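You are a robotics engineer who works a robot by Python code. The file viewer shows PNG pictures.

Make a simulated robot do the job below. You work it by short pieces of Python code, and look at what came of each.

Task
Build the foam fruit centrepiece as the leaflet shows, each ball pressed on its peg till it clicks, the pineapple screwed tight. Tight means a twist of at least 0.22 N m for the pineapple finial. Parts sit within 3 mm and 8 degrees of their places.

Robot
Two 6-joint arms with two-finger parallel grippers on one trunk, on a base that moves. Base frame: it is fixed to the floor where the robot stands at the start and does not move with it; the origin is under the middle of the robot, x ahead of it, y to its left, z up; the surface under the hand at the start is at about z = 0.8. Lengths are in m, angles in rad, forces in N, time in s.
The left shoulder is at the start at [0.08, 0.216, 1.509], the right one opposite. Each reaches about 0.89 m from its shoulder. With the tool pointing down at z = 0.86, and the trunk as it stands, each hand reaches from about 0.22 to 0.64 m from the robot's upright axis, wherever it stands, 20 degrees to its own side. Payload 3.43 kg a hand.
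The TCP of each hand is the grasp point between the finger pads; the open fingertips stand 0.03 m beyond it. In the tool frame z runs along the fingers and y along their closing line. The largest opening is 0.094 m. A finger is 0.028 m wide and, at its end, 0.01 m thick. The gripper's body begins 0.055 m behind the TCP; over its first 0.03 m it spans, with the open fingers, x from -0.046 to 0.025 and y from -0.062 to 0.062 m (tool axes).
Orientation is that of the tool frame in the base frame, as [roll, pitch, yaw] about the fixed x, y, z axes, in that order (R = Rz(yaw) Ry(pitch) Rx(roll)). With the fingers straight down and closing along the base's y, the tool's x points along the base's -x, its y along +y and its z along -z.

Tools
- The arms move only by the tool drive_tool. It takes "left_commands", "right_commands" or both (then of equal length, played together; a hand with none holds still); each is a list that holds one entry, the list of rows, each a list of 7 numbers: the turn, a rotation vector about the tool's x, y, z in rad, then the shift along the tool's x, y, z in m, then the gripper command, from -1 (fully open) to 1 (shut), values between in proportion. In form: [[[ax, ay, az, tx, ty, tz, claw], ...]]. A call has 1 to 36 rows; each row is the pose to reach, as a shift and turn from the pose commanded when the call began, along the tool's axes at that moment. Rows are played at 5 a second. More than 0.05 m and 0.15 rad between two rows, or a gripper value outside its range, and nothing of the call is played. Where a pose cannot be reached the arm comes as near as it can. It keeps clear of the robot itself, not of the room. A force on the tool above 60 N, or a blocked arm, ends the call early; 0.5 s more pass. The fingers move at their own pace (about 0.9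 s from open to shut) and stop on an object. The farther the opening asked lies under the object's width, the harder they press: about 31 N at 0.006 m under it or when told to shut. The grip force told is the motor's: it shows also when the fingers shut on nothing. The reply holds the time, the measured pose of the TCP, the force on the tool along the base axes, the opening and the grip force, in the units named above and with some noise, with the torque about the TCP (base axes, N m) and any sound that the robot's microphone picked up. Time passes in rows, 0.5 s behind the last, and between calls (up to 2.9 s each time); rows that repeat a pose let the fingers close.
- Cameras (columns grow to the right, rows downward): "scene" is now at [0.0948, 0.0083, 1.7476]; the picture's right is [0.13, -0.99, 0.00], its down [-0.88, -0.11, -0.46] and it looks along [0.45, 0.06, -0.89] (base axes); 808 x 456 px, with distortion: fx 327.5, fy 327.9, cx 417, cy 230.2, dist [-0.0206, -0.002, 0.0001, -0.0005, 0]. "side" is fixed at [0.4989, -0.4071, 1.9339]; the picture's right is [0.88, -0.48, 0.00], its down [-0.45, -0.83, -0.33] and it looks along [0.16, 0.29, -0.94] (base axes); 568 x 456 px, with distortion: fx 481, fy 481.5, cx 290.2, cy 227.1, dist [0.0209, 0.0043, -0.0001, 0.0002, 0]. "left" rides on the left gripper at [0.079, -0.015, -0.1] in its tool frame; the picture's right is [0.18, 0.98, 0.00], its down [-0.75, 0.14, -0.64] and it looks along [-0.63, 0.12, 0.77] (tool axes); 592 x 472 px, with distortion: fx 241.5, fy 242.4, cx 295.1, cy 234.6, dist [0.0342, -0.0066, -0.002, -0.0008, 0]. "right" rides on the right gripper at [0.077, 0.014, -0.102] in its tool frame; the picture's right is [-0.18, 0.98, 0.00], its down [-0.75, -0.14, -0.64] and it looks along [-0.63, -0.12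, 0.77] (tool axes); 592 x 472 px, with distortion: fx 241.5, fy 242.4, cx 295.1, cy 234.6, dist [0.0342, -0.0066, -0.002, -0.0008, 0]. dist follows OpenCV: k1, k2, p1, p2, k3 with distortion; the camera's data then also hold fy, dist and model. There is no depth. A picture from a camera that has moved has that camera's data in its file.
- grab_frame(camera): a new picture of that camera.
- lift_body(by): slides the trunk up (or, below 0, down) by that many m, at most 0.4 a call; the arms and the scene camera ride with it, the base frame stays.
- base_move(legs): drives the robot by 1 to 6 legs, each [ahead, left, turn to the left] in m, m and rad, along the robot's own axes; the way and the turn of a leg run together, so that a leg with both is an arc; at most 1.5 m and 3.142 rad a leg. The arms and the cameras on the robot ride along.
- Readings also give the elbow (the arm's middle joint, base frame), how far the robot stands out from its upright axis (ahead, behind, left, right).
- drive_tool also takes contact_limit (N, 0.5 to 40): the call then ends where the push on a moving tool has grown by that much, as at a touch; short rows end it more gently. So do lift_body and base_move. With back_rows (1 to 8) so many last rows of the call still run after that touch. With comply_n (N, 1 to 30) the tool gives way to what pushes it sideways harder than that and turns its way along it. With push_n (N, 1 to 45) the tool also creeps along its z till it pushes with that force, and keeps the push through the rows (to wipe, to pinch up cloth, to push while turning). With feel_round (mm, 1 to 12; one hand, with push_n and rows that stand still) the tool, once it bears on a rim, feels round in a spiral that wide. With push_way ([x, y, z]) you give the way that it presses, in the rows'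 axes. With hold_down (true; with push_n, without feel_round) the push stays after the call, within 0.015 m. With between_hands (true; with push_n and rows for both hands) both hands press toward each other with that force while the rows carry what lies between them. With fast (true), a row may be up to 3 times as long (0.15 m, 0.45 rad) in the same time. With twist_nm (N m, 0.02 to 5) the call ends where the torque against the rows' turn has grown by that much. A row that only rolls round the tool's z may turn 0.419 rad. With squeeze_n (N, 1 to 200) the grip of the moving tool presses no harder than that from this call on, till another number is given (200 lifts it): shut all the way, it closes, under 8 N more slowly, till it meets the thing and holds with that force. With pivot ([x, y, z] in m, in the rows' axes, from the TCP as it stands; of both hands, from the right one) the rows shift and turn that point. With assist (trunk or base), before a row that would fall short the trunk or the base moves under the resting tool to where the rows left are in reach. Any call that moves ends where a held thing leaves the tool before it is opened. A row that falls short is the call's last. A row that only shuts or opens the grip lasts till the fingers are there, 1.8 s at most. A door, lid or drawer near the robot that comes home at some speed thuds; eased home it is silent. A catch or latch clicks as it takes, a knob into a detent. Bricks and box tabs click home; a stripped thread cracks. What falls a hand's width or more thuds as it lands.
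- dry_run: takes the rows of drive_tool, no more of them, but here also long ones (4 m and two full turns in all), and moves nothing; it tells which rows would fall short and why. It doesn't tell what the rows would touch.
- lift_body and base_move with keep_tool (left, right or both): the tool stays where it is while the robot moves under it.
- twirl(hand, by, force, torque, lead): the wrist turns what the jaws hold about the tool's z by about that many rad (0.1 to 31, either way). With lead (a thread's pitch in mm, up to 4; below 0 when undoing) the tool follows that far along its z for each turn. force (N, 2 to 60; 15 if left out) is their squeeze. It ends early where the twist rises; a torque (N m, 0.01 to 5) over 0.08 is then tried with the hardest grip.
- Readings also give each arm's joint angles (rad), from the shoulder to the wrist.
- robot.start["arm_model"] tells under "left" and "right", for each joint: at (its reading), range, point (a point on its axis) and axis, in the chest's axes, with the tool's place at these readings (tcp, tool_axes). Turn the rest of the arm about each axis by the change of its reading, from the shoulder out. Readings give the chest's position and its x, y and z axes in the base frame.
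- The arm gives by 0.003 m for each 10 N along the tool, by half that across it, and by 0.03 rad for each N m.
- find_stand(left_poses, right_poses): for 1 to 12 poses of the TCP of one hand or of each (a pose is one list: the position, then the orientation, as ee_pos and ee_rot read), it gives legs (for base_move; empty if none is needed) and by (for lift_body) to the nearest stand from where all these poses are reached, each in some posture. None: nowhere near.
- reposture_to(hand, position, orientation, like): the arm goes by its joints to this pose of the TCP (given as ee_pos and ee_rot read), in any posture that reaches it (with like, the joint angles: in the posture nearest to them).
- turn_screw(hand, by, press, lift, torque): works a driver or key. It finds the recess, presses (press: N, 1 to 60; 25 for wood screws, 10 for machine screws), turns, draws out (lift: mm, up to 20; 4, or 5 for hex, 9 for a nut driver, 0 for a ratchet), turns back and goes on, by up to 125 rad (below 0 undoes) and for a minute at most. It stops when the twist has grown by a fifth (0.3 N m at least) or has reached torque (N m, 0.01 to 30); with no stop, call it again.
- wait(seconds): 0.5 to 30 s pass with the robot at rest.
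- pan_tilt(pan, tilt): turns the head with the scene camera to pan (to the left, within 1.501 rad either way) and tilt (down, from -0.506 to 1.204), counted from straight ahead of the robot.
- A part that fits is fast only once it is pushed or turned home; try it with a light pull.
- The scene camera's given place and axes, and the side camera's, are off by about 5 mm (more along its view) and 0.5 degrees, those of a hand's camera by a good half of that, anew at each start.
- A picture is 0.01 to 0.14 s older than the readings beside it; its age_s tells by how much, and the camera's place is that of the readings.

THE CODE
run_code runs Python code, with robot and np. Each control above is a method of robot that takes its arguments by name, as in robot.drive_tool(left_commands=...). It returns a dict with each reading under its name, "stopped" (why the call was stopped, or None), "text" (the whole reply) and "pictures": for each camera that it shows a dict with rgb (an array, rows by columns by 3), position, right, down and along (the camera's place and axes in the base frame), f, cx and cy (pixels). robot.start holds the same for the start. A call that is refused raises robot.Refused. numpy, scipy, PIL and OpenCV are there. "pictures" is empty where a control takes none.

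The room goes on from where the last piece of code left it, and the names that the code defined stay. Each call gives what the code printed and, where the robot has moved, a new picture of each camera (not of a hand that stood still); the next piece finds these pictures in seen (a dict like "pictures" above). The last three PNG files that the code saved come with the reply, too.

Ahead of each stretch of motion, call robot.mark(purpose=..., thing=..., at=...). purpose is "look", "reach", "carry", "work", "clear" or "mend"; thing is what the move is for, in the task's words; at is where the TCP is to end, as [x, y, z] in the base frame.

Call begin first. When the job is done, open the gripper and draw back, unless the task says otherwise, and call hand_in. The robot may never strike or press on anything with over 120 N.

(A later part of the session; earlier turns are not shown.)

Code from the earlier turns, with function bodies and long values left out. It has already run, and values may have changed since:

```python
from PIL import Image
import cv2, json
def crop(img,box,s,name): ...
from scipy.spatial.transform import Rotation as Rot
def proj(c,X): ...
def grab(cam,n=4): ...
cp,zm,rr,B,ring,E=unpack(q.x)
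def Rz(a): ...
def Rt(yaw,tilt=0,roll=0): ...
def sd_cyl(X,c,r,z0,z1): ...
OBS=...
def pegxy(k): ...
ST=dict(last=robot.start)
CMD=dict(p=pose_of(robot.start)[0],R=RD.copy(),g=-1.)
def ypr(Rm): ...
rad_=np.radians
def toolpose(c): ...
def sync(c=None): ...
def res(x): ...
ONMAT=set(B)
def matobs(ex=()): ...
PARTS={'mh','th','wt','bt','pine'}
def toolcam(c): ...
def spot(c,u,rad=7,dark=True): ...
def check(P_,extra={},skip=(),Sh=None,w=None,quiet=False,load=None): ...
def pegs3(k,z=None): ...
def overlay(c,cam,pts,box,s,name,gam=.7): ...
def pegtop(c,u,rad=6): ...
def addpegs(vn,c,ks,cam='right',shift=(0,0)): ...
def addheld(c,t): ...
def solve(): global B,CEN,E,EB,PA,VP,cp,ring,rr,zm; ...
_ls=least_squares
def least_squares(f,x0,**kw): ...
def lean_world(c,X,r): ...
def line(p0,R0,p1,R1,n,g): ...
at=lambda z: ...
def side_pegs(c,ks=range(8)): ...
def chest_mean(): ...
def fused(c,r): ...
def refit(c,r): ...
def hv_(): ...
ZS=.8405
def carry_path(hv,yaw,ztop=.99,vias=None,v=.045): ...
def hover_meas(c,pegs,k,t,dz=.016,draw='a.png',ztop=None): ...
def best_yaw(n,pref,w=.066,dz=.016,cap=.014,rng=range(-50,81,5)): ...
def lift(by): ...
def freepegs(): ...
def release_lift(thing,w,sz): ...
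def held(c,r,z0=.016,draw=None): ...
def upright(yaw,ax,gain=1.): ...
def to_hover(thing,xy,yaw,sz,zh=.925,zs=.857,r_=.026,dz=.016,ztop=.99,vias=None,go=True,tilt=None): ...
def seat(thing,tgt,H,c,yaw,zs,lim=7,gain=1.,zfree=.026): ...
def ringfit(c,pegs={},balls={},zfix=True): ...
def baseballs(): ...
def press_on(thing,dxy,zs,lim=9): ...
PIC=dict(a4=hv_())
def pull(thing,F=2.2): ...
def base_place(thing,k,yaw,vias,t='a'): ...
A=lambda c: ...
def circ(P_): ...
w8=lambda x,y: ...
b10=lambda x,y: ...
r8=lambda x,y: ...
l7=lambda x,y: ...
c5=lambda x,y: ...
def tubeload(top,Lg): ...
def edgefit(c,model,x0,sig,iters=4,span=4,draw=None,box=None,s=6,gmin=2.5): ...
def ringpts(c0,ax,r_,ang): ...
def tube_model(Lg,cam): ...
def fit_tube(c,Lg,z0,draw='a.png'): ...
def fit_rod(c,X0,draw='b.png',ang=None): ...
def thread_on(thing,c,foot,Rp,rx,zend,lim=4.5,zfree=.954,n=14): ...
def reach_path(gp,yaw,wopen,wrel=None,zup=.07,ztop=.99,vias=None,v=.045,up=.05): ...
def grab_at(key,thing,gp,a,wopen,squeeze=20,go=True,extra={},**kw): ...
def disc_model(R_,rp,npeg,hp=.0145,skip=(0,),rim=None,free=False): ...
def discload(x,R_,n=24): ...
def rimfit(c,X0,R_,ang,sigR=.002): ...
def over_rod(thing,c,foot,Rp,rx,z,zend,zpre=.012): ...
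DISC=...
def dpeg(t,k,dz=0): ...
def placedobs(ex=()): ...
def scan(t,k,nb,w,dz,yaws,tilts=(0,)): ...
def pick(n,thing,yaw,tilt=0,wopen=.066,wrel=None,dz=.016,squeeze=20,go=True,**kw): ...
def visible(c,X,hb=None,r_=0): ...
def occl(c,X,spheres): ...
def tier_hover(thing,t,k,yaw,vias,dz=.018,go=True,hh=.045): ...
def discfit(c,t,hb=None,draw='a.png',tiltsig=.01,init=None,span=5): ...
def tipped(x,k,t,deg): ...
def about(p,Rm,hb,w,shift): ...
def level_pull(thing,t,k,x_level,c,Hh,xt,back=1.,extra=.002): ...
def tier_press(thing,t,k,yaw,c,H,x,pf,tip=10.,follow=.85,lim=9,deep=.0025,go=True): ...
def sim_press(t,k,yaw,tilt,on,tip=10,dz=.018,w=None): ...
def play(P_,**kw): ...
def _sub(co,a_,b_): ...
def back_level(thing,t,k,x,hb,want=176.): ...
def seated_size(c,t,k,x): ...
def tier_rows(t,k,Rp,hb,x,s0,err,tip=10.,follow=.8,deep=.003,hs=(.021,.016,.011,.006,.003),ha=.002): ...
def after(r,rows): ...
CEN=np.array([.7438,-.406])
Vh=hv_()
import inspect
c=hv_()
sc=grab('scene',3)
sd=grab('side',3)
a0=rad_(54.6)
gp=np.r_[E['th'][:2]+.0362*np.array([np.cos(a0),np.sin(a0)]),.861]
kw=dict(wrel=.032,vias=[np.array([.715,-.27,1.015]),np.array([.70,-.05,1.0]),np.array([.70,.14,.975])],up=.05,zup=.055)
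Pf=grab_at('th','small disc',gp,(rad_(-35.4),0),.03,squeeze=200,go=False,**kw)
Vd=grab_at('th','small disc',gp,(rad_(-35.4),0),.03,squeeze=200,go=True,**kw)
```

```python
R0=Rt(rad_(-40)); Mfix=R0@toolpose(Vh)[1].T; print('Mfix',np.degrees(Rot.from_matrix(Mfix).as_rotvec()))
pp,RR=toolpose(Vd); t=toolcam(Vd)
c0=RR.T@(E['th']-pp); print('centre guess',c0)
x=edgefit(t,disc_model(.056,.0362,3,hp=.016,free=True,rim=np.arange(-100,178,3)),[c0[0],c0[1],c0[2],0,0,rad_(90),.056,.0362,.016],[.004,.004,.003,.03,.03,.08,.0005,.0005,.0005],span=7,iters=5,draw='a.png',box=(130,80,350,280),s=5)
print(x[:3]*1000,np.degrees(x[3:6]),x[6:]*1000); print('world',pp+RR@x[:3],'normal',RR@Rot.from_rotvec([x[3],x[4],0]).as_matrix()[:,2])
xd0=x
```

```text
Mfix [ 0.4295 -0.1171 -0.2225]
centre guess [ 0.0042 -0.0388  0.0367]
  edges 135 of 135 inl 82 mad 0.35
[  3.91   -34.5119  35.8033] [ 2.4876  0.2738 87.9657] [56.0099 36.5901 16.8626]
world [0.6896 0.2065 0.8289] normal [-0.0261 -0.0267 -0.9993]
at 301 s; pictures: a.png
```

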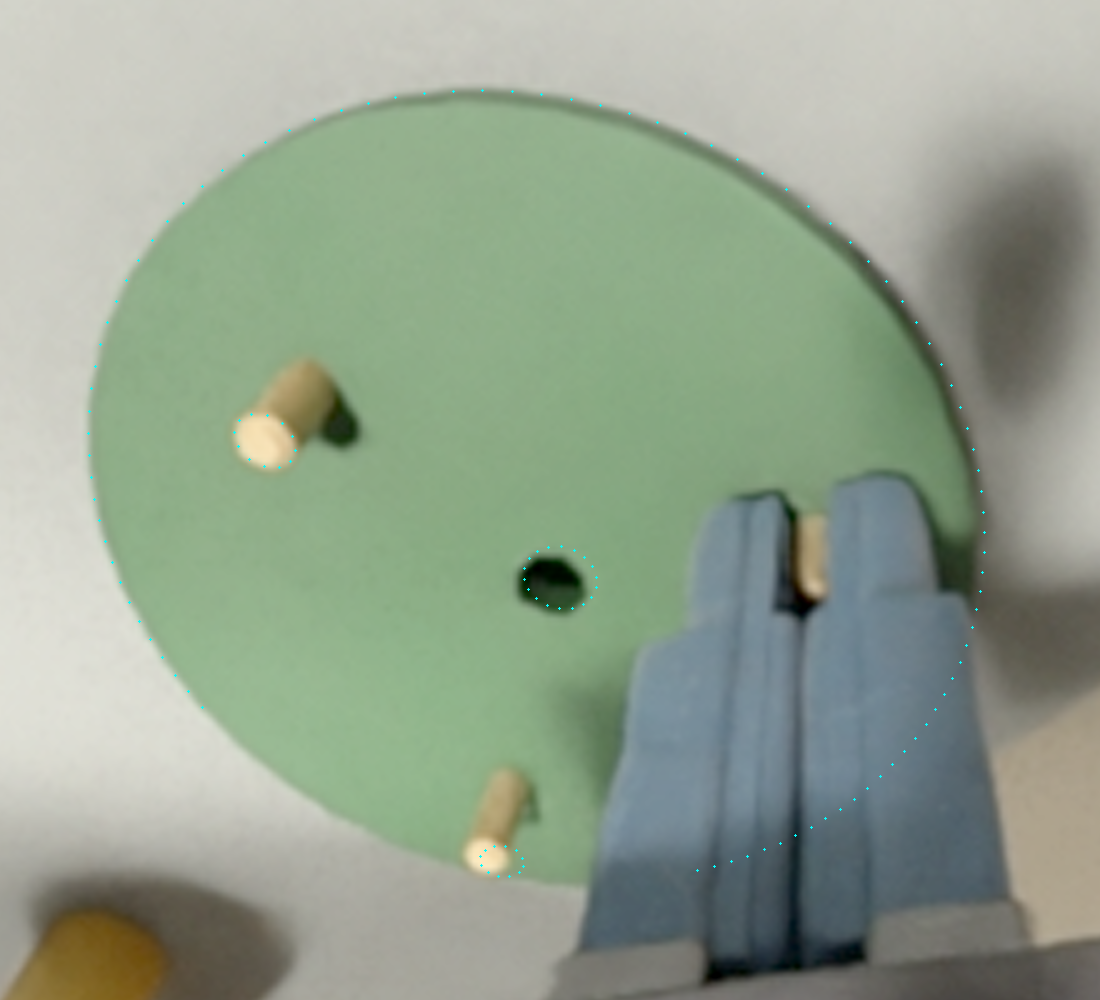

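```python
def top_model(campos,rim=np.arange(-165,90,3),R_=.056,rp=.0362,hp=.016,rh=.0047):
    a=np.radians(rim)
    def m(x):
        c0=x[:3]; M=Rot.from_rotvec([x[3],x[4],0]).as_matrix(); ax=M[:,2]; Rr,rpp,hpp=x[6:9]
        X,X2=ringpts(c0,ax,Rr,a); n=(X-c0)/Rr; side=((campos-X)*n).sum(1)>0
        X=X+side[:,None]*ax*.006; X2=X2+side[:,None]*ax*.006
        parts=[(X,X2),ringpts(c0,ax,rh,np.radians(np.arange(0,360,12)))]
        for k in (1,2):
            b=x[5]+2*np.pi*k/3; parts.append(ringpts(c0+M@np.array([rpp*np.cos(b),rpp*np.sin(b),-hpp]),ax,.003,np.radians(np.arange(0,360,20))))
        return np.vstack([p[0] for p in parts]),np.vstack([p[1] for p in parts])
    return m
def fit_top(c,x0,span=4,draw='a.png',rim=np.arange(-165,90,3),sg=.0004):
    t=toolcam(c); x=edgefit(t,top_model(t['position'],rim),x0,[.004,.004,.003,.03,.03,.08,sg,sg,sg],span=span,iters=5,draw=draw,box=(130,80,350,280),s=5)
    pp,RR=toolpose(c); n=RR@Rot.from_rotvec([x[3],x[4],0]).as_matrix()[:,2]; u=RR@np.array([np.cos(x[5]),np.sin(x[5]),0])
    print('  in hand',(x[:3]*1000).round(1),np.degrees(x[3:6]).round(2),(x[6:]*1000).round(1),'world',pp+RR@x[:3],'normal',n,'peg dir %.1f'%np.degrees(np.arctan2(u[1],u[0]))); return x
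xd0=fit_top(Vd,[.0035,-.036,.0365,0,0,rad_(89),.056,.0362,.016])
```

```text
edges 151 of 151 inl 123 mad 0.17
  in hand [  3.2 -35.3  34.6] [-0.1   0.33 89.55] [56.1 36.3 15.3] world [0.6897 0.2055 0.8301] normal [-0.0009  0.0107 -0.9999] peg dir 55.2
at 301 s; pictures: a.png
```

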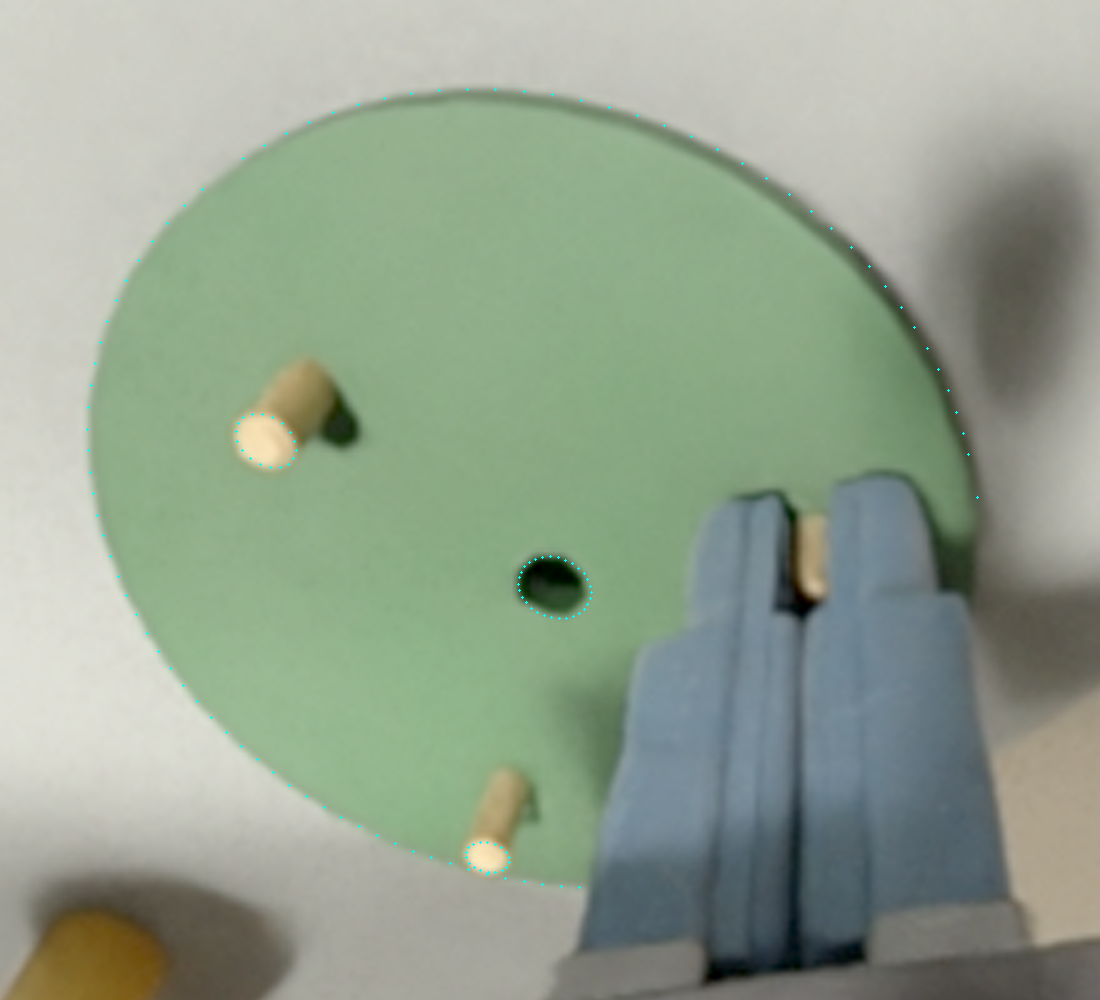

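```python
CMD['R']=Rz(rad_(-.12))@Mfix@CMD['R']; CMD['p']=pp.copy(); print(np.degrees(ypr(CMD['R'])))
xd0=fit_top(Vd,[.0027,-.0357,.0357,0,0,rad_(89.5),.0565,.0366,.0157],sg=.0001,draw=None)
hole=xd0[:3]+[0,0,.006]; rxx=np.array([.7446,-.4058])
a=(rad_(-34.7),0); Rm=Rt(*a); hv=np.r_[rxx,.965]-Rm@hole
Pd=carry_path(hv,a,vias=[np.array([.712,.14,.995]),np.array([.715,-.08,1.015]),np.r_[hv[0]-.012,hv[1]+.075,1.02]])
OBS['tube']=lambda X:sd_cyl(X,CEN,.012,.8,.931)
m,qs,Dd=check(Pd,{**matobs(['th']),**placedobs()},w=.006,load=discload(xd0,.0565))
for p_,R_,g_ in Pd[::2]: print(p_)
```

```text
[-35.7419  -0.1541   0.4176]
  edges 151 of 151 inl 120 mad 0.18
  in hand [  2.6 -35.8  35.9] [ 0.15  0.28 89.57] [56.5 36.6 15.7] world [0.6899 0.2047 0.8287] normal [-0.0025  0.0067 -1.    ] peg dir 55.2
19 rows; clear {'rod': (0.032, 18), 'L_rod': (0.013, 18), 'L_tube': (0.033, 18), 'L_pine': (0.024, 3), 'L_on_l': (0.04, 18)} reach 0.627 q1 1.30 q4 1.88 q6 -1.92 q7 -0.05..1.30
[0.7127 0.2322 0.8778]
[0.7125 0.2189 0.9454]
[0.712  0.1483 0.9928]
[0.7124 0.0633 1.0061]
[ 0.7137 -0.0226  1.0125]
[ 0.7168 -0.1085  1.016 ]
[ 0.7315 -0.1932  1.0185]
[ 0.7504 -0.2772  1.0199]
[ 0.7629 -0.3509  1.0133]
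[ 0.7671 -0.3779  1.0069]
at 301 s; pictures: none, as the robot has not moved
```

```python
Pd=carry_path(hv,a,vias=[np.array([.712,.165,.995]),np.array([.715,-.08,1.015]),np.r_[hv[0]-.012,hv[1]+.075,1.02]],v=.04)
m,qs,Dd=check(Pd,{**matobs(['th']),**placedobs()},w=.006,load=discload(xd0,.0565))
robot.mark(purpose='carry',thing='small disc',at=(np.r_[rxx,.930]-Rm@hole).tolist())
r=play(Pd); assert not r['stopped']
Vd2=hv_(); print('pose err',((toolpose(Vd2)[0]-CMD['p'])*1000).round(1))
xd1=fit_top(Vd2,xd0,sg=.00005)
crop(Vd2['rgb'],(100,0,450,300),4,'b.png')
```

```text
21 rows; clear {'rod': (0.032, 20), 'table': (0.043, 0), 'L_rod': (0.013, 20), 'L_tube': (0.033, 20), 'L_pine': (0.031, 4), 'L_on_l': (0.04, 20)} reach 0.628 q1 1.30 q4 1.88 q6 -1.92 q7 -0.05..1.30
t 306.0 stop: None | p [ 0.7676 -0.3747  1.01  ] ypr [-34.8   0.2   0. ] F [0.8, -0.1, -0.8] T [0.04, -0.02, 0.02] open 0.0048 31.0 chest z 1.5064
   >> right joints allow a turn about the tool's z of: [2.967, -2.967]
pose err [-0.7  2.9  2.3]
  edges 147 of 151 inl 121 mad 0.22
  in hand [  2.4 -36.1  36.8] [-0.04  0.02 89.12] [56.5 36.6 15.7] world [ 0.744  -0.4033  0.9725] normal [ 0.0022 -0.0005 -1.    ] peg dir 56.1
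at 306 s; pictures: scene, right, side, a.png, b.png
```

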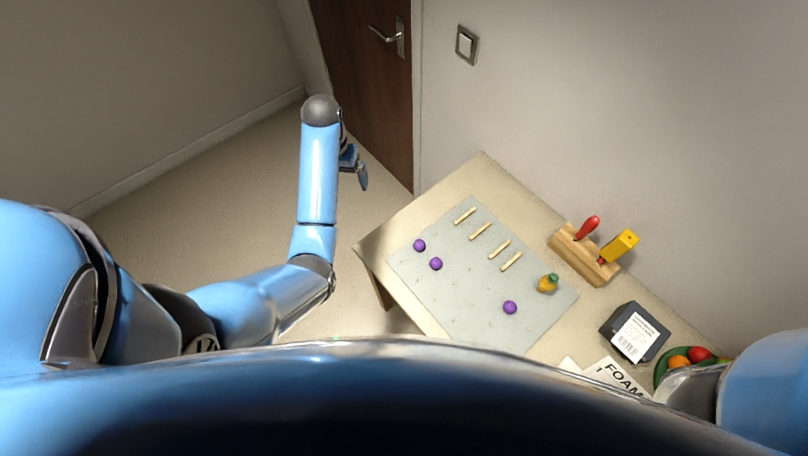

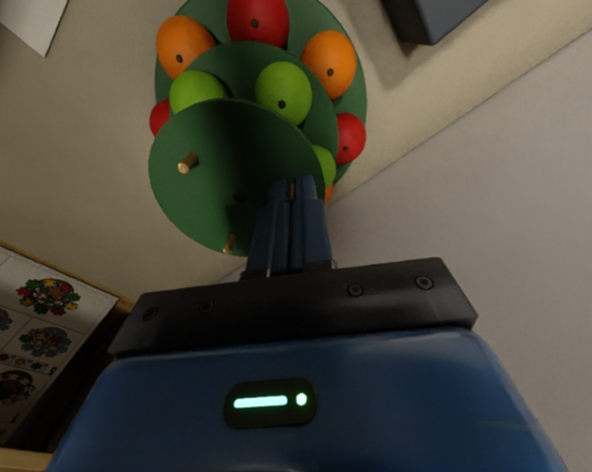

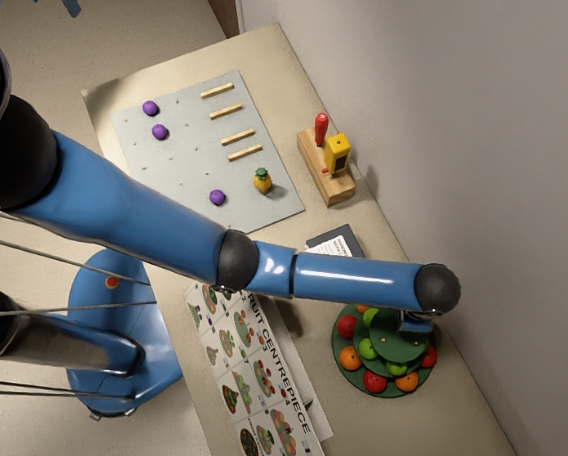

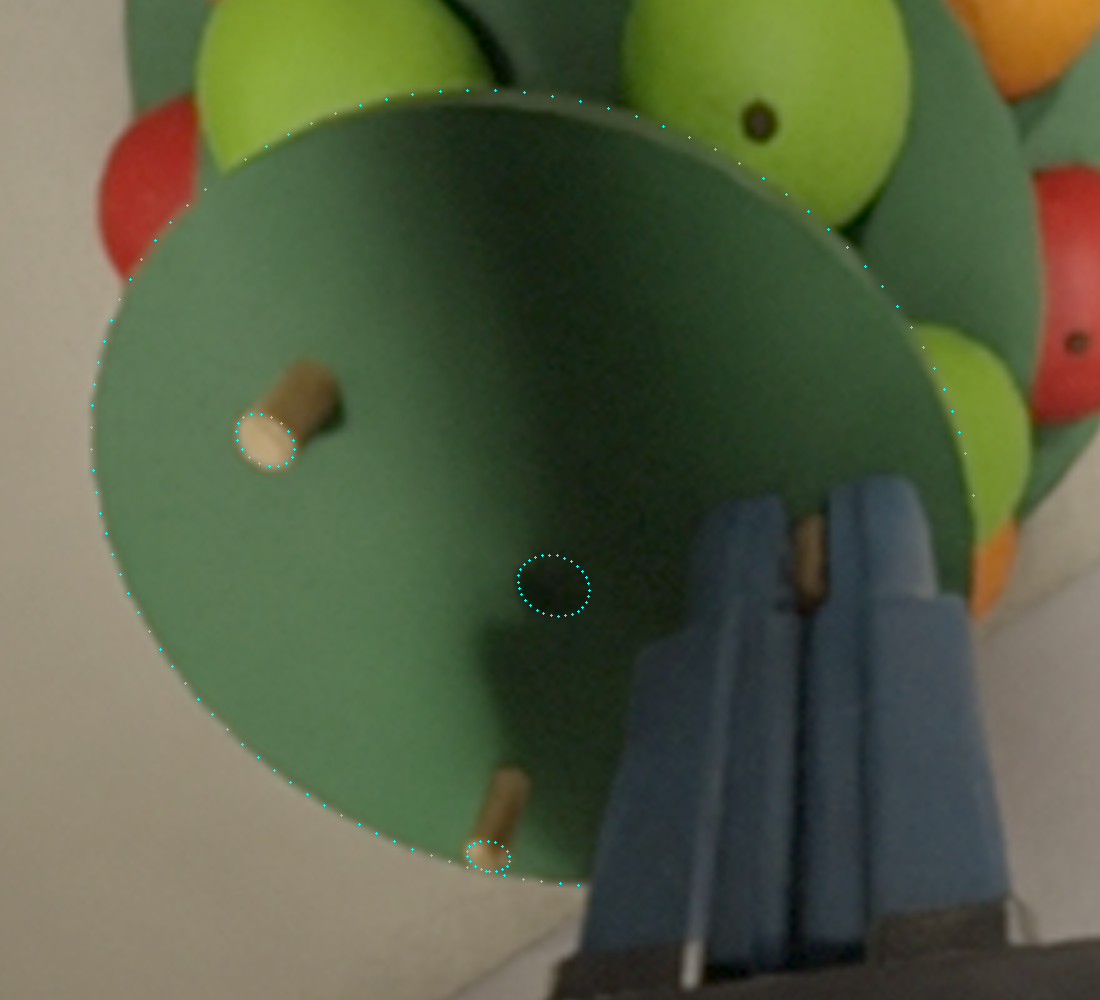

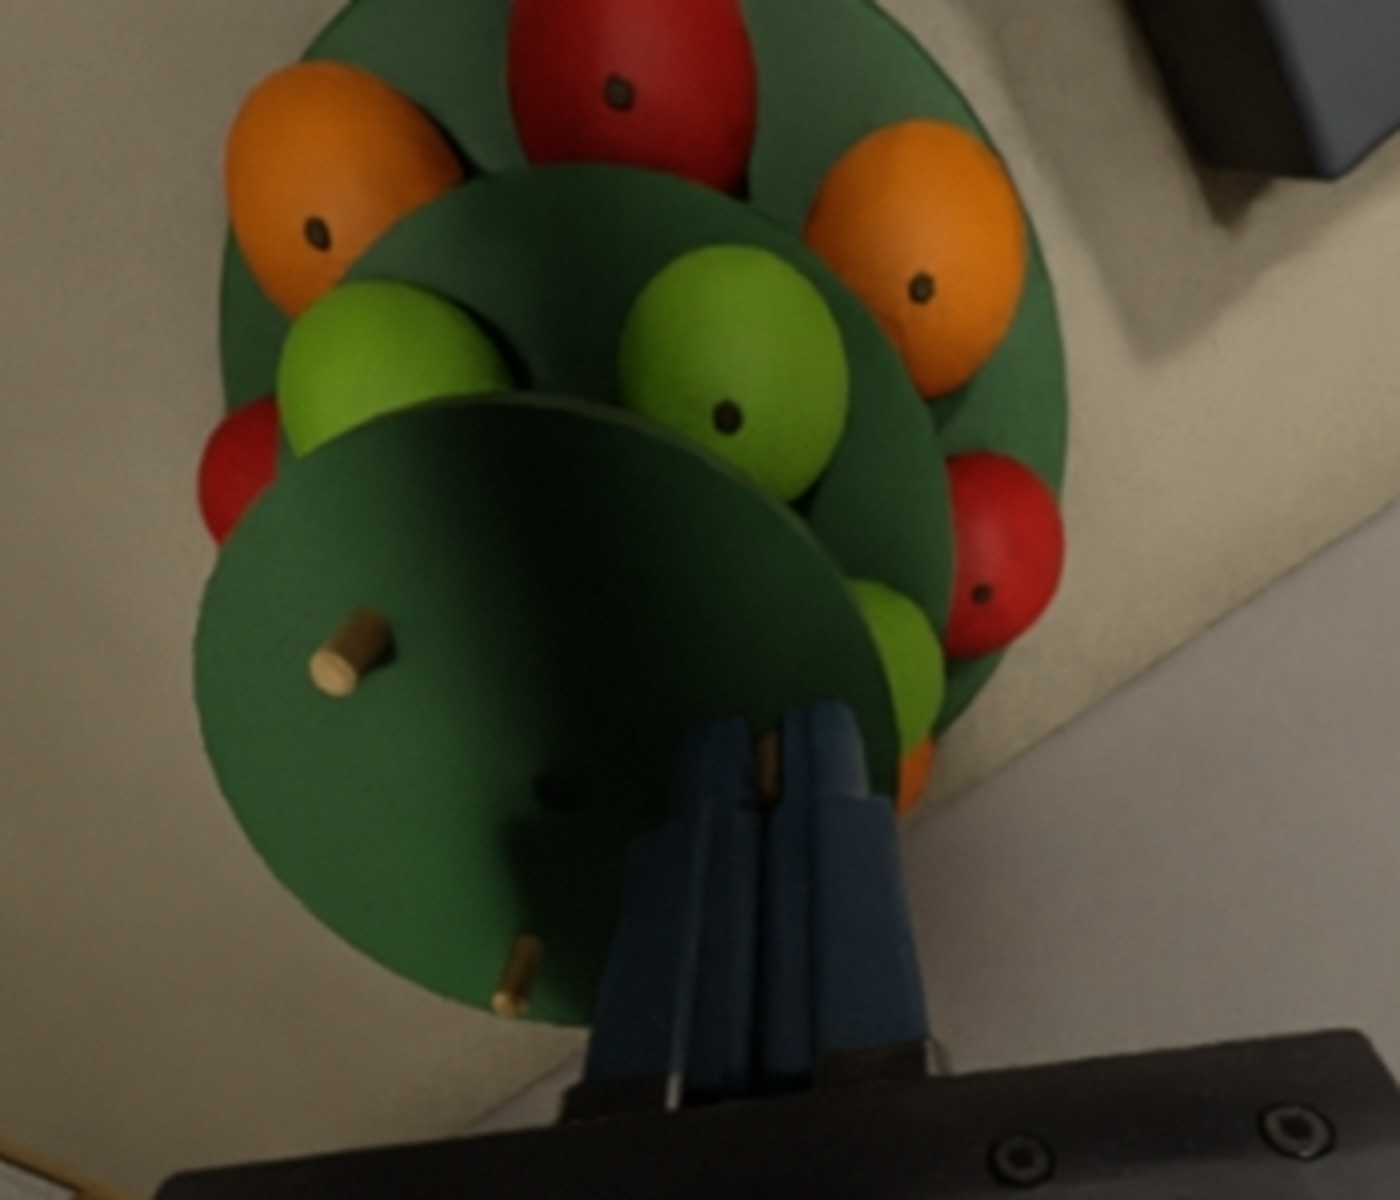

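```python
Vs=c; PIC['spacer_seated']=Vs
def blob(c,u,rad=6):
    im=c['rgb'].astype(float).sum(2); u=np.array(u,float)
    for _ in range(3):
        x0,y0=np.round(u).astype(int); ys,xs=np.mgrid[max(0,y0-rad-2):y0+rad+3,x0-rad-2:x0+rad+3]; v=im[ys,xs]; d=np.hypot(xs-u[0],ys-u[1])
        ring=(d>rad)&(d<=rad+2); Aq=np.c_[np.ones(ring.sum()),xs[ring],ys[ring]]
        ch=c['rgb'].astype(float).max(2)[ys,xs]; co=np.linalg.lstsq(Aq,ch[ring],rcond=None)[0]; bg=co[0]+co[1]*xs+co[2]*ys
        w=np.clip(1-ch/bg,0,None); w=np.clip(w/w[d<=rad].max()-.3,0,.4)*(d<=rad); u=np.array([(w*xs).sum(),(w*ys).sum()])/w.sum()
    return u
stems={}
for k in range(8): stems['b%d'%k]=np.r_[pegxy(k),ZS+.026]
for k in range(5): stems['l%d'%k]=dpeg('l',k,.042)
tiles=[]
for nm,cc in (('Vh',Vh),('Vs',Vs),('Vd2',Vd2)):
    im=(255*(cc['rgb']/255.)**.7).astype(np.uint8); im=cv2.resize(im,None,fx=2,fy=2,interpolation=cv2.INTER_CUBIC)
    for n,X in stems.items():
        u=proj(A(cc),X)[0]; cv2.putText(im,n,tuple((u*2+[6,-6]).astype(int)),0,.5,(255,255,255),1); cv2.circle(im,tuple((u*2+.5).astype(int)),1,(0,255,255),-1)
    tiles.append(im[:540,280:880])
Image.fromarray(np.hstack(tiles)).save('a.png')
```

```text
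at 306 s; pictures: a.png
```

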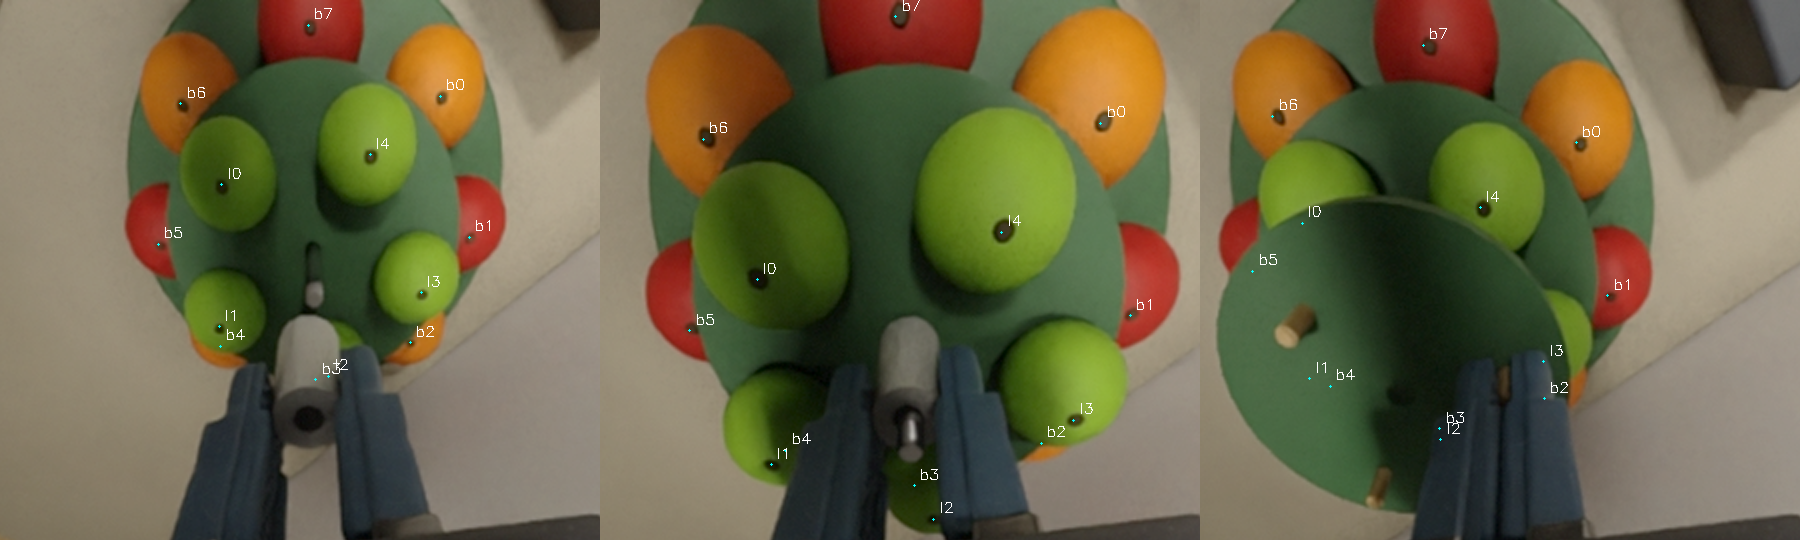

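```python
def rod_px(c,X0,draw=None,ang=(-95,96)):
    ca=A(c); v=X0-ca['position']; a0=np.arctan2(v[1],v[0])
    m=lambda x:ringpts(np.array([x[0],x[1],X0[2]]),np.array([0,0,1.]),x[2],a0+np.radians(np.arange(ang[0],ang[1],8)))
    u=proj(ca,X0)[0].astype(int); x=edgefit(ca,m,[X0[0],X0[1],.004],[.003,.003,.0003],span=3,draw=draw,box=(u[0]-20,u[1]-20,u[0]+20,u[1]+20),s=14); print('  rod',x); return proj(ca,np.r_[x[:2],X0[2]])[0]
Xr=np.array([.7447,-.4058,.9485])
obs={'Vh':(Vh,['b6','b7','b0','b1','b5','l0','l1','l3','l4']),'Vs':(Vs,['b6','b7','b0','b1','b5','l0','l1','l3','l4']),'Vd2':(Vd2,['b6','b7','b0','b1','l4'])}
UV={}
for nm,(cc,ns) in obs.items():
    UV[nm]={}
    for n in ns:
        u=proj(A(cc),stems[n])[0]; dist=np.linalg.norm(stems[n]-cc['position']); UV[nm][n]=blob(cc,u+[1,0],rad=int(round(.0026*242/dist*1.25+2)))
UV['Vh']['rod']=rod_px(Vh,Xr,'b.png'); UV['Vs']['rod']=rod_px(Vs,Xr,'c.png',(-110,111))
P0={**{n:stems[n] for n in obs['Vh'][1]},'rod':Xr}
def bundle(views,UV,P0):
    names=list(P0); vn=list(views)
    def cam(cc,d):
        ca=dict(A(cc)); M=Rot.from_rotvec(d[3:]).as_matrix(); ca['position']=ca['position']+d[:3]
        for k in ('right','down','along'): ca[k]=M@ca[k]
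        return ca
    def f(z):
        P={n:P0[n]+z[3*i:3*i+3] for i,n in enumerate(names)}; o=3*len(names); res=[(z[:o].reshape(-1,3)/[.002,.002,.001]).ravel()]
        for j,v in enumerate(vn):
            d=z[o+6*j:o+6*j+6]; ca=cam(views[v],d); res.append(d/np.r_[[.001]*3,[.002]*3])
            for n,u in UV[v].items(): res.append((proj(ca,P[n])[0]-u)/.2)
        return np.concatenate(res)
    s=_ls(f,np.zeros(3*len(names)+6*len(vn)),x_scale=.001,loss='soft_l1'); z=s.x; o=3*len(names); P={n:P0[n]+z[3*i:3*i+3] for i,n in enumerate(names)}; out={}
    for j,v in enumerate(vn):
        d=z[o+6*j:o+6*j+6]; ca=cam(views[v],d); M=Rot.from_rotvec(d[3:]).as_matrix()
        out[v]=A(views[v])['position']+M.T@(P['rod']-ca['position'])
        print(v,'d',(d*1000).round(1),'rod in its frame',out[v],'res',np.round([np.linalg.norm(proj(ca,P[n])[0]-u) for n,u in UV[v].items()],2))
    return P,out
P,out=bundle({k:v[0] for k,v in obs.items()},UV,P0); print(P['rod'])
```

```text
edges 24 of 24 inl 24 mad 0.08
  rod [ 0.7448 -0.4059  0.0038]
  edges 28 of 28 inl 28 mad 0.04
  rod [ 0.7443 -0.4054  0.0032]
Vh d [-0.3  0.1 -0.4  1.1 -0.2 -1. ] rod in its frame [ 0.7443 -0.4057  0.95  ] res [0.16 0.12 0.1  0.14 0.11 0.07 0.24 0.05 0.11 0.25]
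Vs d [ 0.1 -0.4  0.3 -0.2 -0.2 -0.7] rod in its frame [ 0.744  -0.4049  0.9492] res [0.13 0.23 0.12 0.08 0.09 0.04 0.15 0.04 0.1  0.12]
Vd2 d [-0.4 -0.4 -0.1 -1.2  2.3  2. ] rod in its frame [ 0.7447 -0.4048  0.9496] res [0.07 0.24 0.08 0.09 0.12]
[ 0.7441 -0.4053  0.9495]
at 306 s; pictures: b.png, c.png
```

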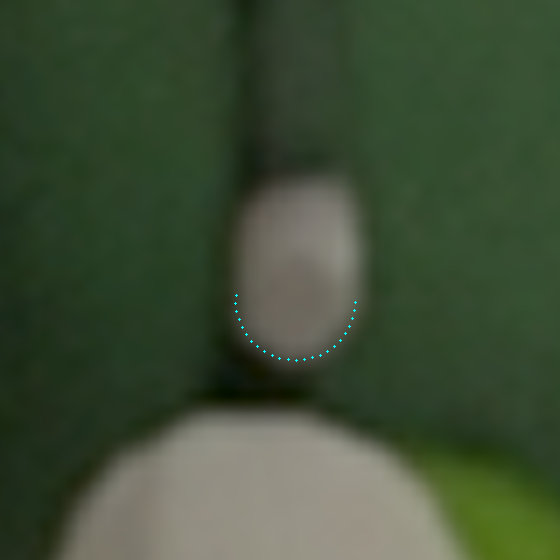

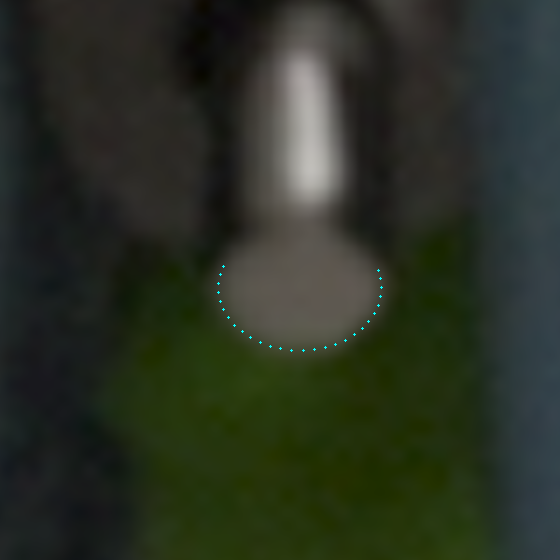

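```python
xd=(xd0+xd1)/2; hole=xd[:3]+[0,0,.006]; pp,RR=toolpose(Vd2); hw=pp+RR@hole; print(hw)
sh=np.r_[out['Vd2'][:2]-hw[:2],.9525-hw[2]]; print(sh)
p1=CMD['p']+sh; R1=CMD['R']
robot.mark(purpose='carry',thing='small disc',at=(p1+[0,0,-.0225]).tolist())
r=play([(CMD['p']+sh*[.6,.6,.35],R1,1.),(CMD['p']+sh*[1,1,.8],R1,1.),(p1,R1,1.)])
Vd3=hv_(); pp,RR=toolpose(Vd3); hw=pp+RR@hole; print('hole',hw)
def stem_uv(cc,ns,P):
    o={}
    for n in ns:
        u=proj(A(cc),P[n])[0]; dist=np.linalg.norm(P[n]-cc['position'])
        if 7<u[1]: o[n]=blob(cc,u,rad=int(round(.0026*242/dist*1.25+2)))
    return o
UV['Vd3']=stem_uv(Vd3,['b6','b7','b0','b1','l4'],P); views={'Vh':Vh,'Vs':Vs,'Vd2':Vd2,'Vd3':Vd3}
P,out=bundle(views,UV,P0); print('rod - hole',(out['Vd3']-hw)*1000)
g=grab('right',6); im=np.clip(255*(g['rgb']/60.)**.8,0,255).astype(np.uint8); crop(im,(215,172,265,222),16,'a.png')
```

```text
[ 0.744  -0.4031  0.9669]
[ 0.0007 -0.0017 -0.0144]
t 306.8 stop: None | p [ 0.7676 -0.3765  0.9933] ypr [-34.8   0.2  -0.1] F [0.6, -1.1, 0.4] T [0.02, 0.03, 0.01] open 0.0048 31.5 chest z 1.5064
   >> right joints allow a turn about the tool's z of: [2.967, -2.967]
hole [ 0.7446 -0.4045  0.9512]
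Vh d [-0.3  0.1 -0.7  1.2 -0.4 -1.2] rod in its frame [ 0.7443 -0.4056  0.9502] res [0.15 0.12 0.07 0.17 0.11 0.06 0.25 0.05 0.13 0.25]
Vs d [ 0.1 -0.4  0.1  0.  -0.3 -0.9] rod in its frame [ 0.7439 -0.4048  0.9493] res [0.13 0.25 0.12 0.06 0.09 0.03 0.15 0.04 0.12 0.12]
Vd2 d [-0.5 -0.5 -0.3 -0.9  1.9  1.8] rod in its frame [ 0.7447 -0.4047  0.9497] res [0.04 0.23 0.1  0.1  0.07]
Vd3 d [ 0.1 -0.1  0.8 -0.8  0.5  0.4] rod in its frame [ 0.744  -0.4051  0.9486] res [0.06 0.02 0.09 0.07 0.07]
rod - hole [-0.5903 -0.5521 -2.6546]
at 307 s; pictures: scene, right, side, a.png
```

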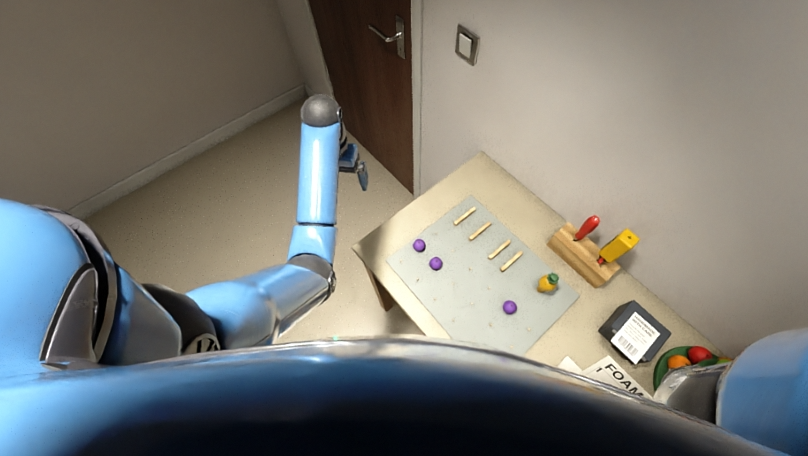

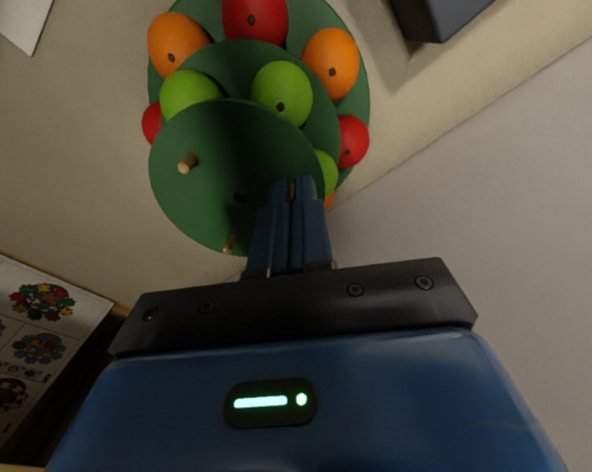

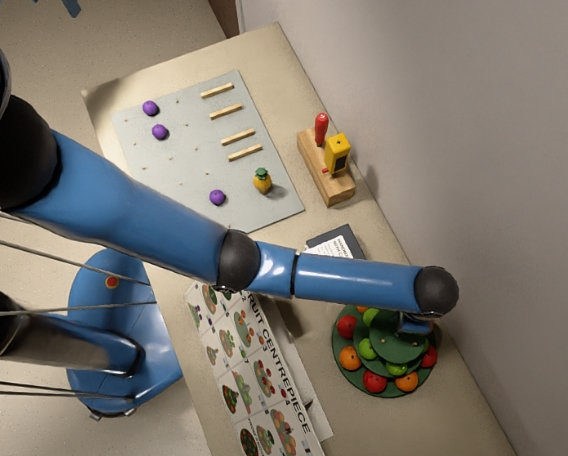

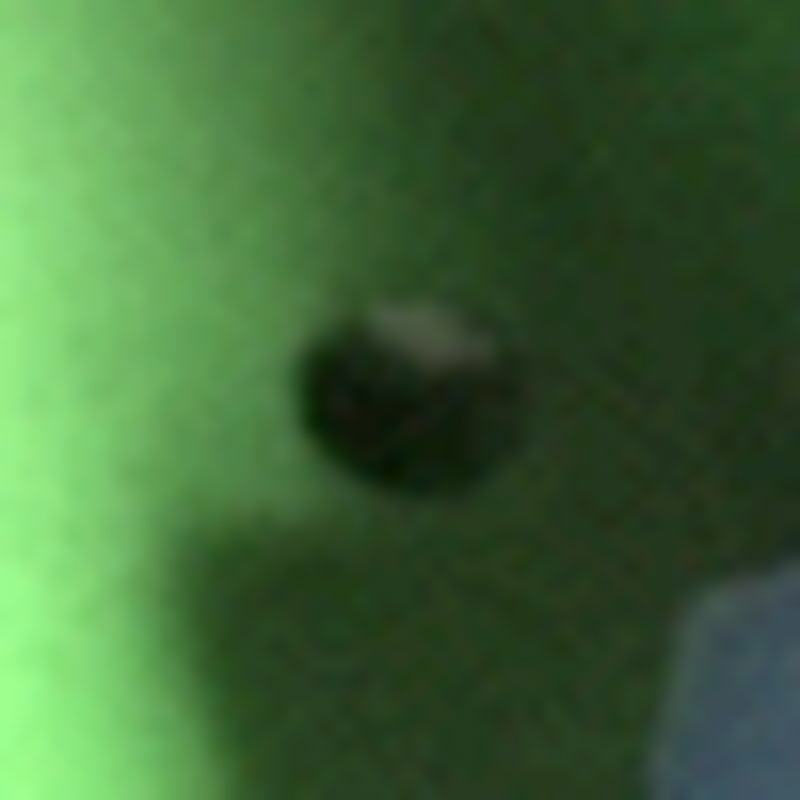

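```python
ca=A(Vd3); s=16; imb=cv2.resize(im,None,fx=s,fy=s,interpolation=cv2.INTER_CUBIC); an=np.radians(np.arange(0,360,10)); ez=np.array([0,0,1.])
for cen,r_,col in ((hw+[0,0,.006],.0045,(0,255,255)),(hw,.0045,(0,0,255)),(out['Vd3'],.0033,(255,0,255))):
    for u in proj(ca,ringpts(cen,ez,r_,an)[0]): cv2.circle(imb,tuple(np.round((u+.5)*s-.5).astype(int)),2,col,-1)
Image.fromarray(imb[178*s:214*s,222*s:258*s]).resize((1000,1000)).save('a.png')
```

```text
at 307 s; pictures: a.png
```

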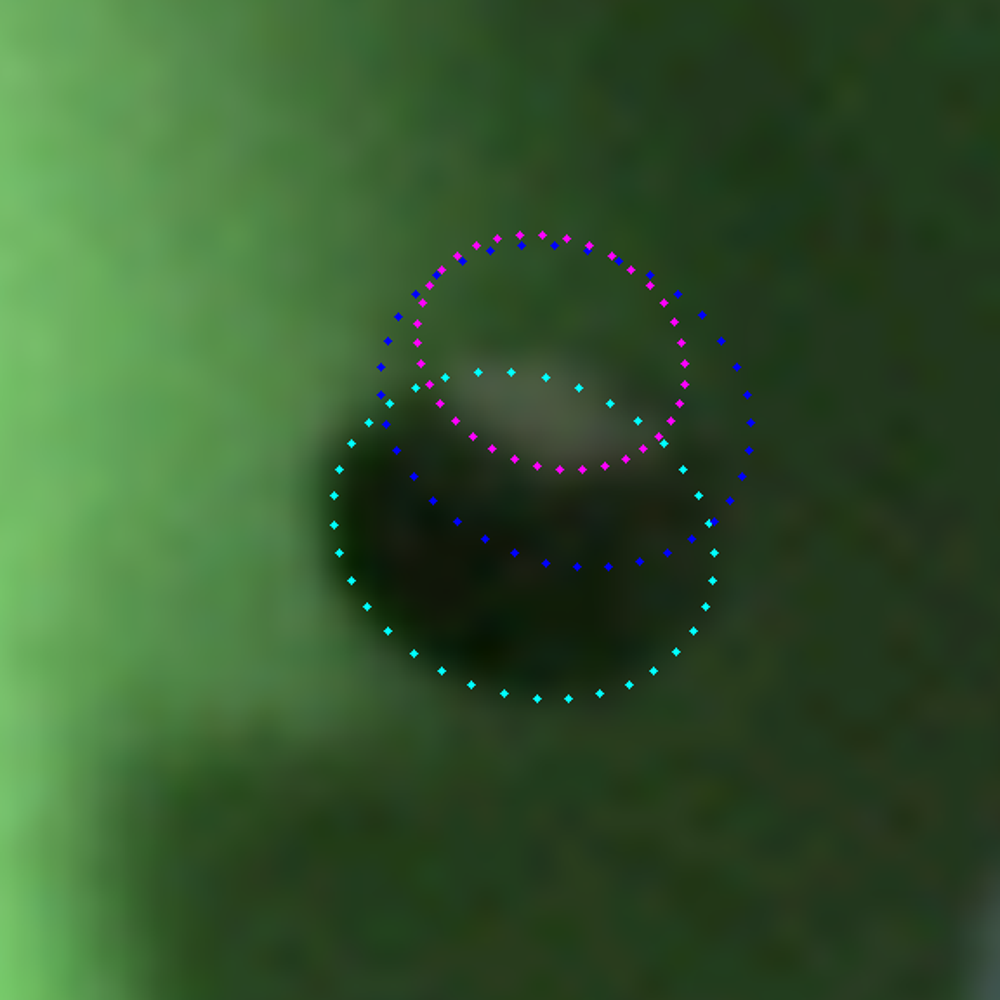

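```python
p1=CMD['p']+[-.0004,-.0003,-.001]; p2=p1+[0,0,.9298-(hw[2]-.001)]
robot.mark(purpose='carry',thing='small disc',at=p2.tolist())
r=play([(p1,R1,1.)]+line(p1,R1,p2,R1,7,1.),contact_limit=3.2)
Vd4=hv_(); pp,RR=toolpose(Vd4); hw=pp+RR@hole; print('hole',hw)
CMD['R']=R1; CMD['p']=np.r_[p2[:2],pp[2] if r['stopped'] else p2[2]]
xd4=fit_top(Vd4,xd,sg=.00005)
```

```text
t 308.7 stop: None | p [ 0.7665 -0.3754  0.9751] ypr [-34.8   0.3  -0.1] F [1.1, -0.5, 1.7] T [-0.03, 0.0, 0.0] open 0.0048 31.1 chest z 1.5065
   >> right joints allow a turn about the tool's z of: [2.967, -2.967]
hole [ 0.7444 -0.4045  0.9328]
  edges 151 of 151 inl 112 mad 0.24
  in hand [  2.3 -35.9  35.8] [-0.4   0.2  89.25] [56.5 36.6 15.7] world [ 0.7446 -0.4045  0.9393] normal [ 0.004   0.0035 -1.    ] peg dir 56.0
at 309 s; pictures: scene, right, side, a.png
```

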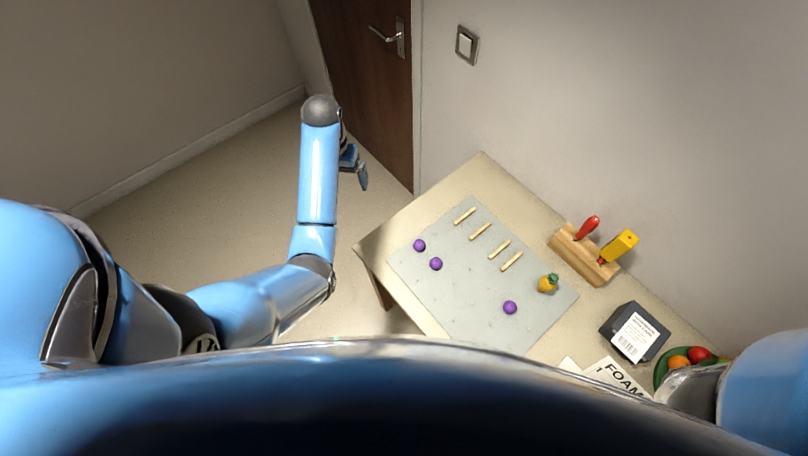

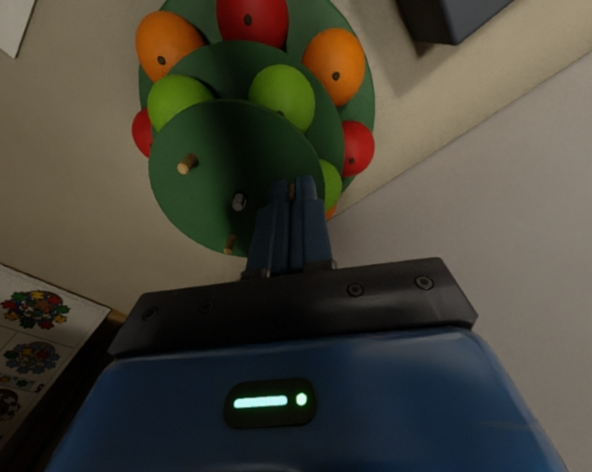

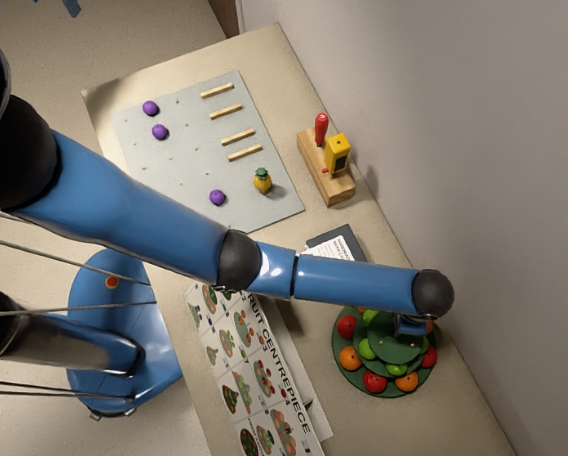

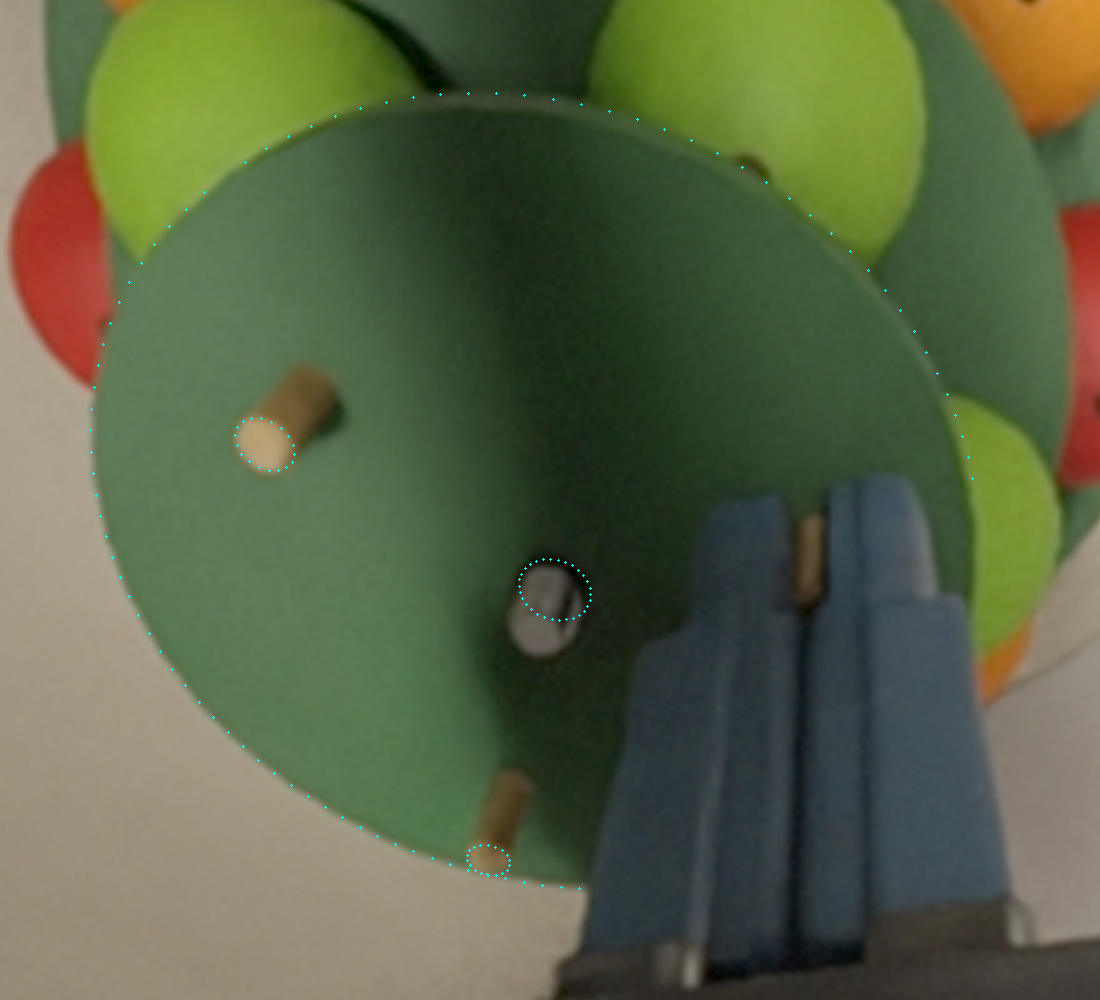

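```python
UV['Vd4']=stem_uv(Vd4,['b6','b7','b0','b1'],P); UV['Vd4']['rod']=rod_px(Vd4,np.array([.7442,-.4048,.9495]),'b.png',(-110,111)); views['Vd4']=Vd4
P,out=bundle(views,UV,P0); print(P)
print('disc top',pp+RR@xd4[:3],'rod',out['Vd4'])
ps,Rs=toolpose(Vs); print('spacer top then',ps+Rs@np.array([-.0013,-.0004,.0183]),'rod',out['Vs'])
rw=robot.wait(seconds=.5) if False else None
print(r['text'][r['text'].find('right_ee_pos'):][:400]); print(CMD['p'])
```

```text
edges 28 of 28 inl 28 mad 0.18
  rod [ 0.7442 -0.4039  0.0039]
Vh d [-0.2  0.3 -0.7  0.9 -0.4 -1.6] rod in its frame [ 0.7445 -0.4058  0.9494] res [0.16 0.09 0.05 0.19 0.11 0.05 0.25 0.04 0.14 0.14]
Vs d [ 0.2 -0.3  0.  -0.5 -0.3 -1.2] rod in its frame [ 0.7442 -0.405   0.9486] res [0.14 0.3  0.16 0.15 0.09 0.03 0.15 0.03 0.16 0.56]
Vd2 d [-0.5 -0.4 -0.2 -1.1  1.6  1.5] rod in its frame [ 0.7449 -0.4048  0.9489] res [0.04 0.27 0.11 0.08 0.09]
Vd3 d [ 0.1 -0.   0.9 -1.   0.3  0.2] rod in its frame [ 0.7443 -0.4052  0.9477] res [0.05 0.05 0.06 0.07 0.09]
Vd4 d [-0.3 -0.6  0.3  0.9  0.3  0.8] rod in its frame [ 0.7445 -0.4049  0.9484] res [0.07 0.14 0.11 0.28 0.36]
{'b6': array([ 0.6568, -0.3991,  0.8661]), 'b7': array([ 0.6869, -0.3392,  0.8662]), 'b0': array([ 0.7506, -0.3179,  0.8661]), 'b1': array([ 0.8103, -0.348 ,  0.8664]), 'b5': array([ 0.6781, -0.4628,  0.8657]), 'l0': array([ 0.6899, -0.4016,  0.9231]), 'l1': array([ 0.7233, -0.4556,  0.9236]), 'l3': array([ 0.79  , -0.3777,  0.9233]), 'l4': array([ 0.7312, -0.3532,  0.9237]), 'rod': array([ 0.7443, -0.4053,  0.9487])}
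disc top [ 0.7446 -0.4045  0.9393] rod [ 0.7445 -0.4049  0.9484]
spacer top then [ 0.744  -0.406   0.9317] rod [ 0.7442 -0.405   0.9486]
right_ee_pos: [0.7665, -0.3754, 0.9751]
right_ee_rot: [-3.14, 0.005, 2.535]
right_force: [1.1, -0.5, 1.7]
right_torque: [-0.03, 0.0, 0.0]
right_opening: 0.0048
right_grip_force: 31.1
right_joint angles: [1.299, 0.489, 0.0, 1.124, -0.002, -1.607, -0.045]
right_elbow: [0.5103, -0.1811, 1.2056]
right joints allow a turn about the tool's z of: [2.967, -2.967]
trunk travel left (down, up): [-0.839, 0.0
[ 0.7675 -0.3798  0.9711]
at 309 s; pictures: b.png
```

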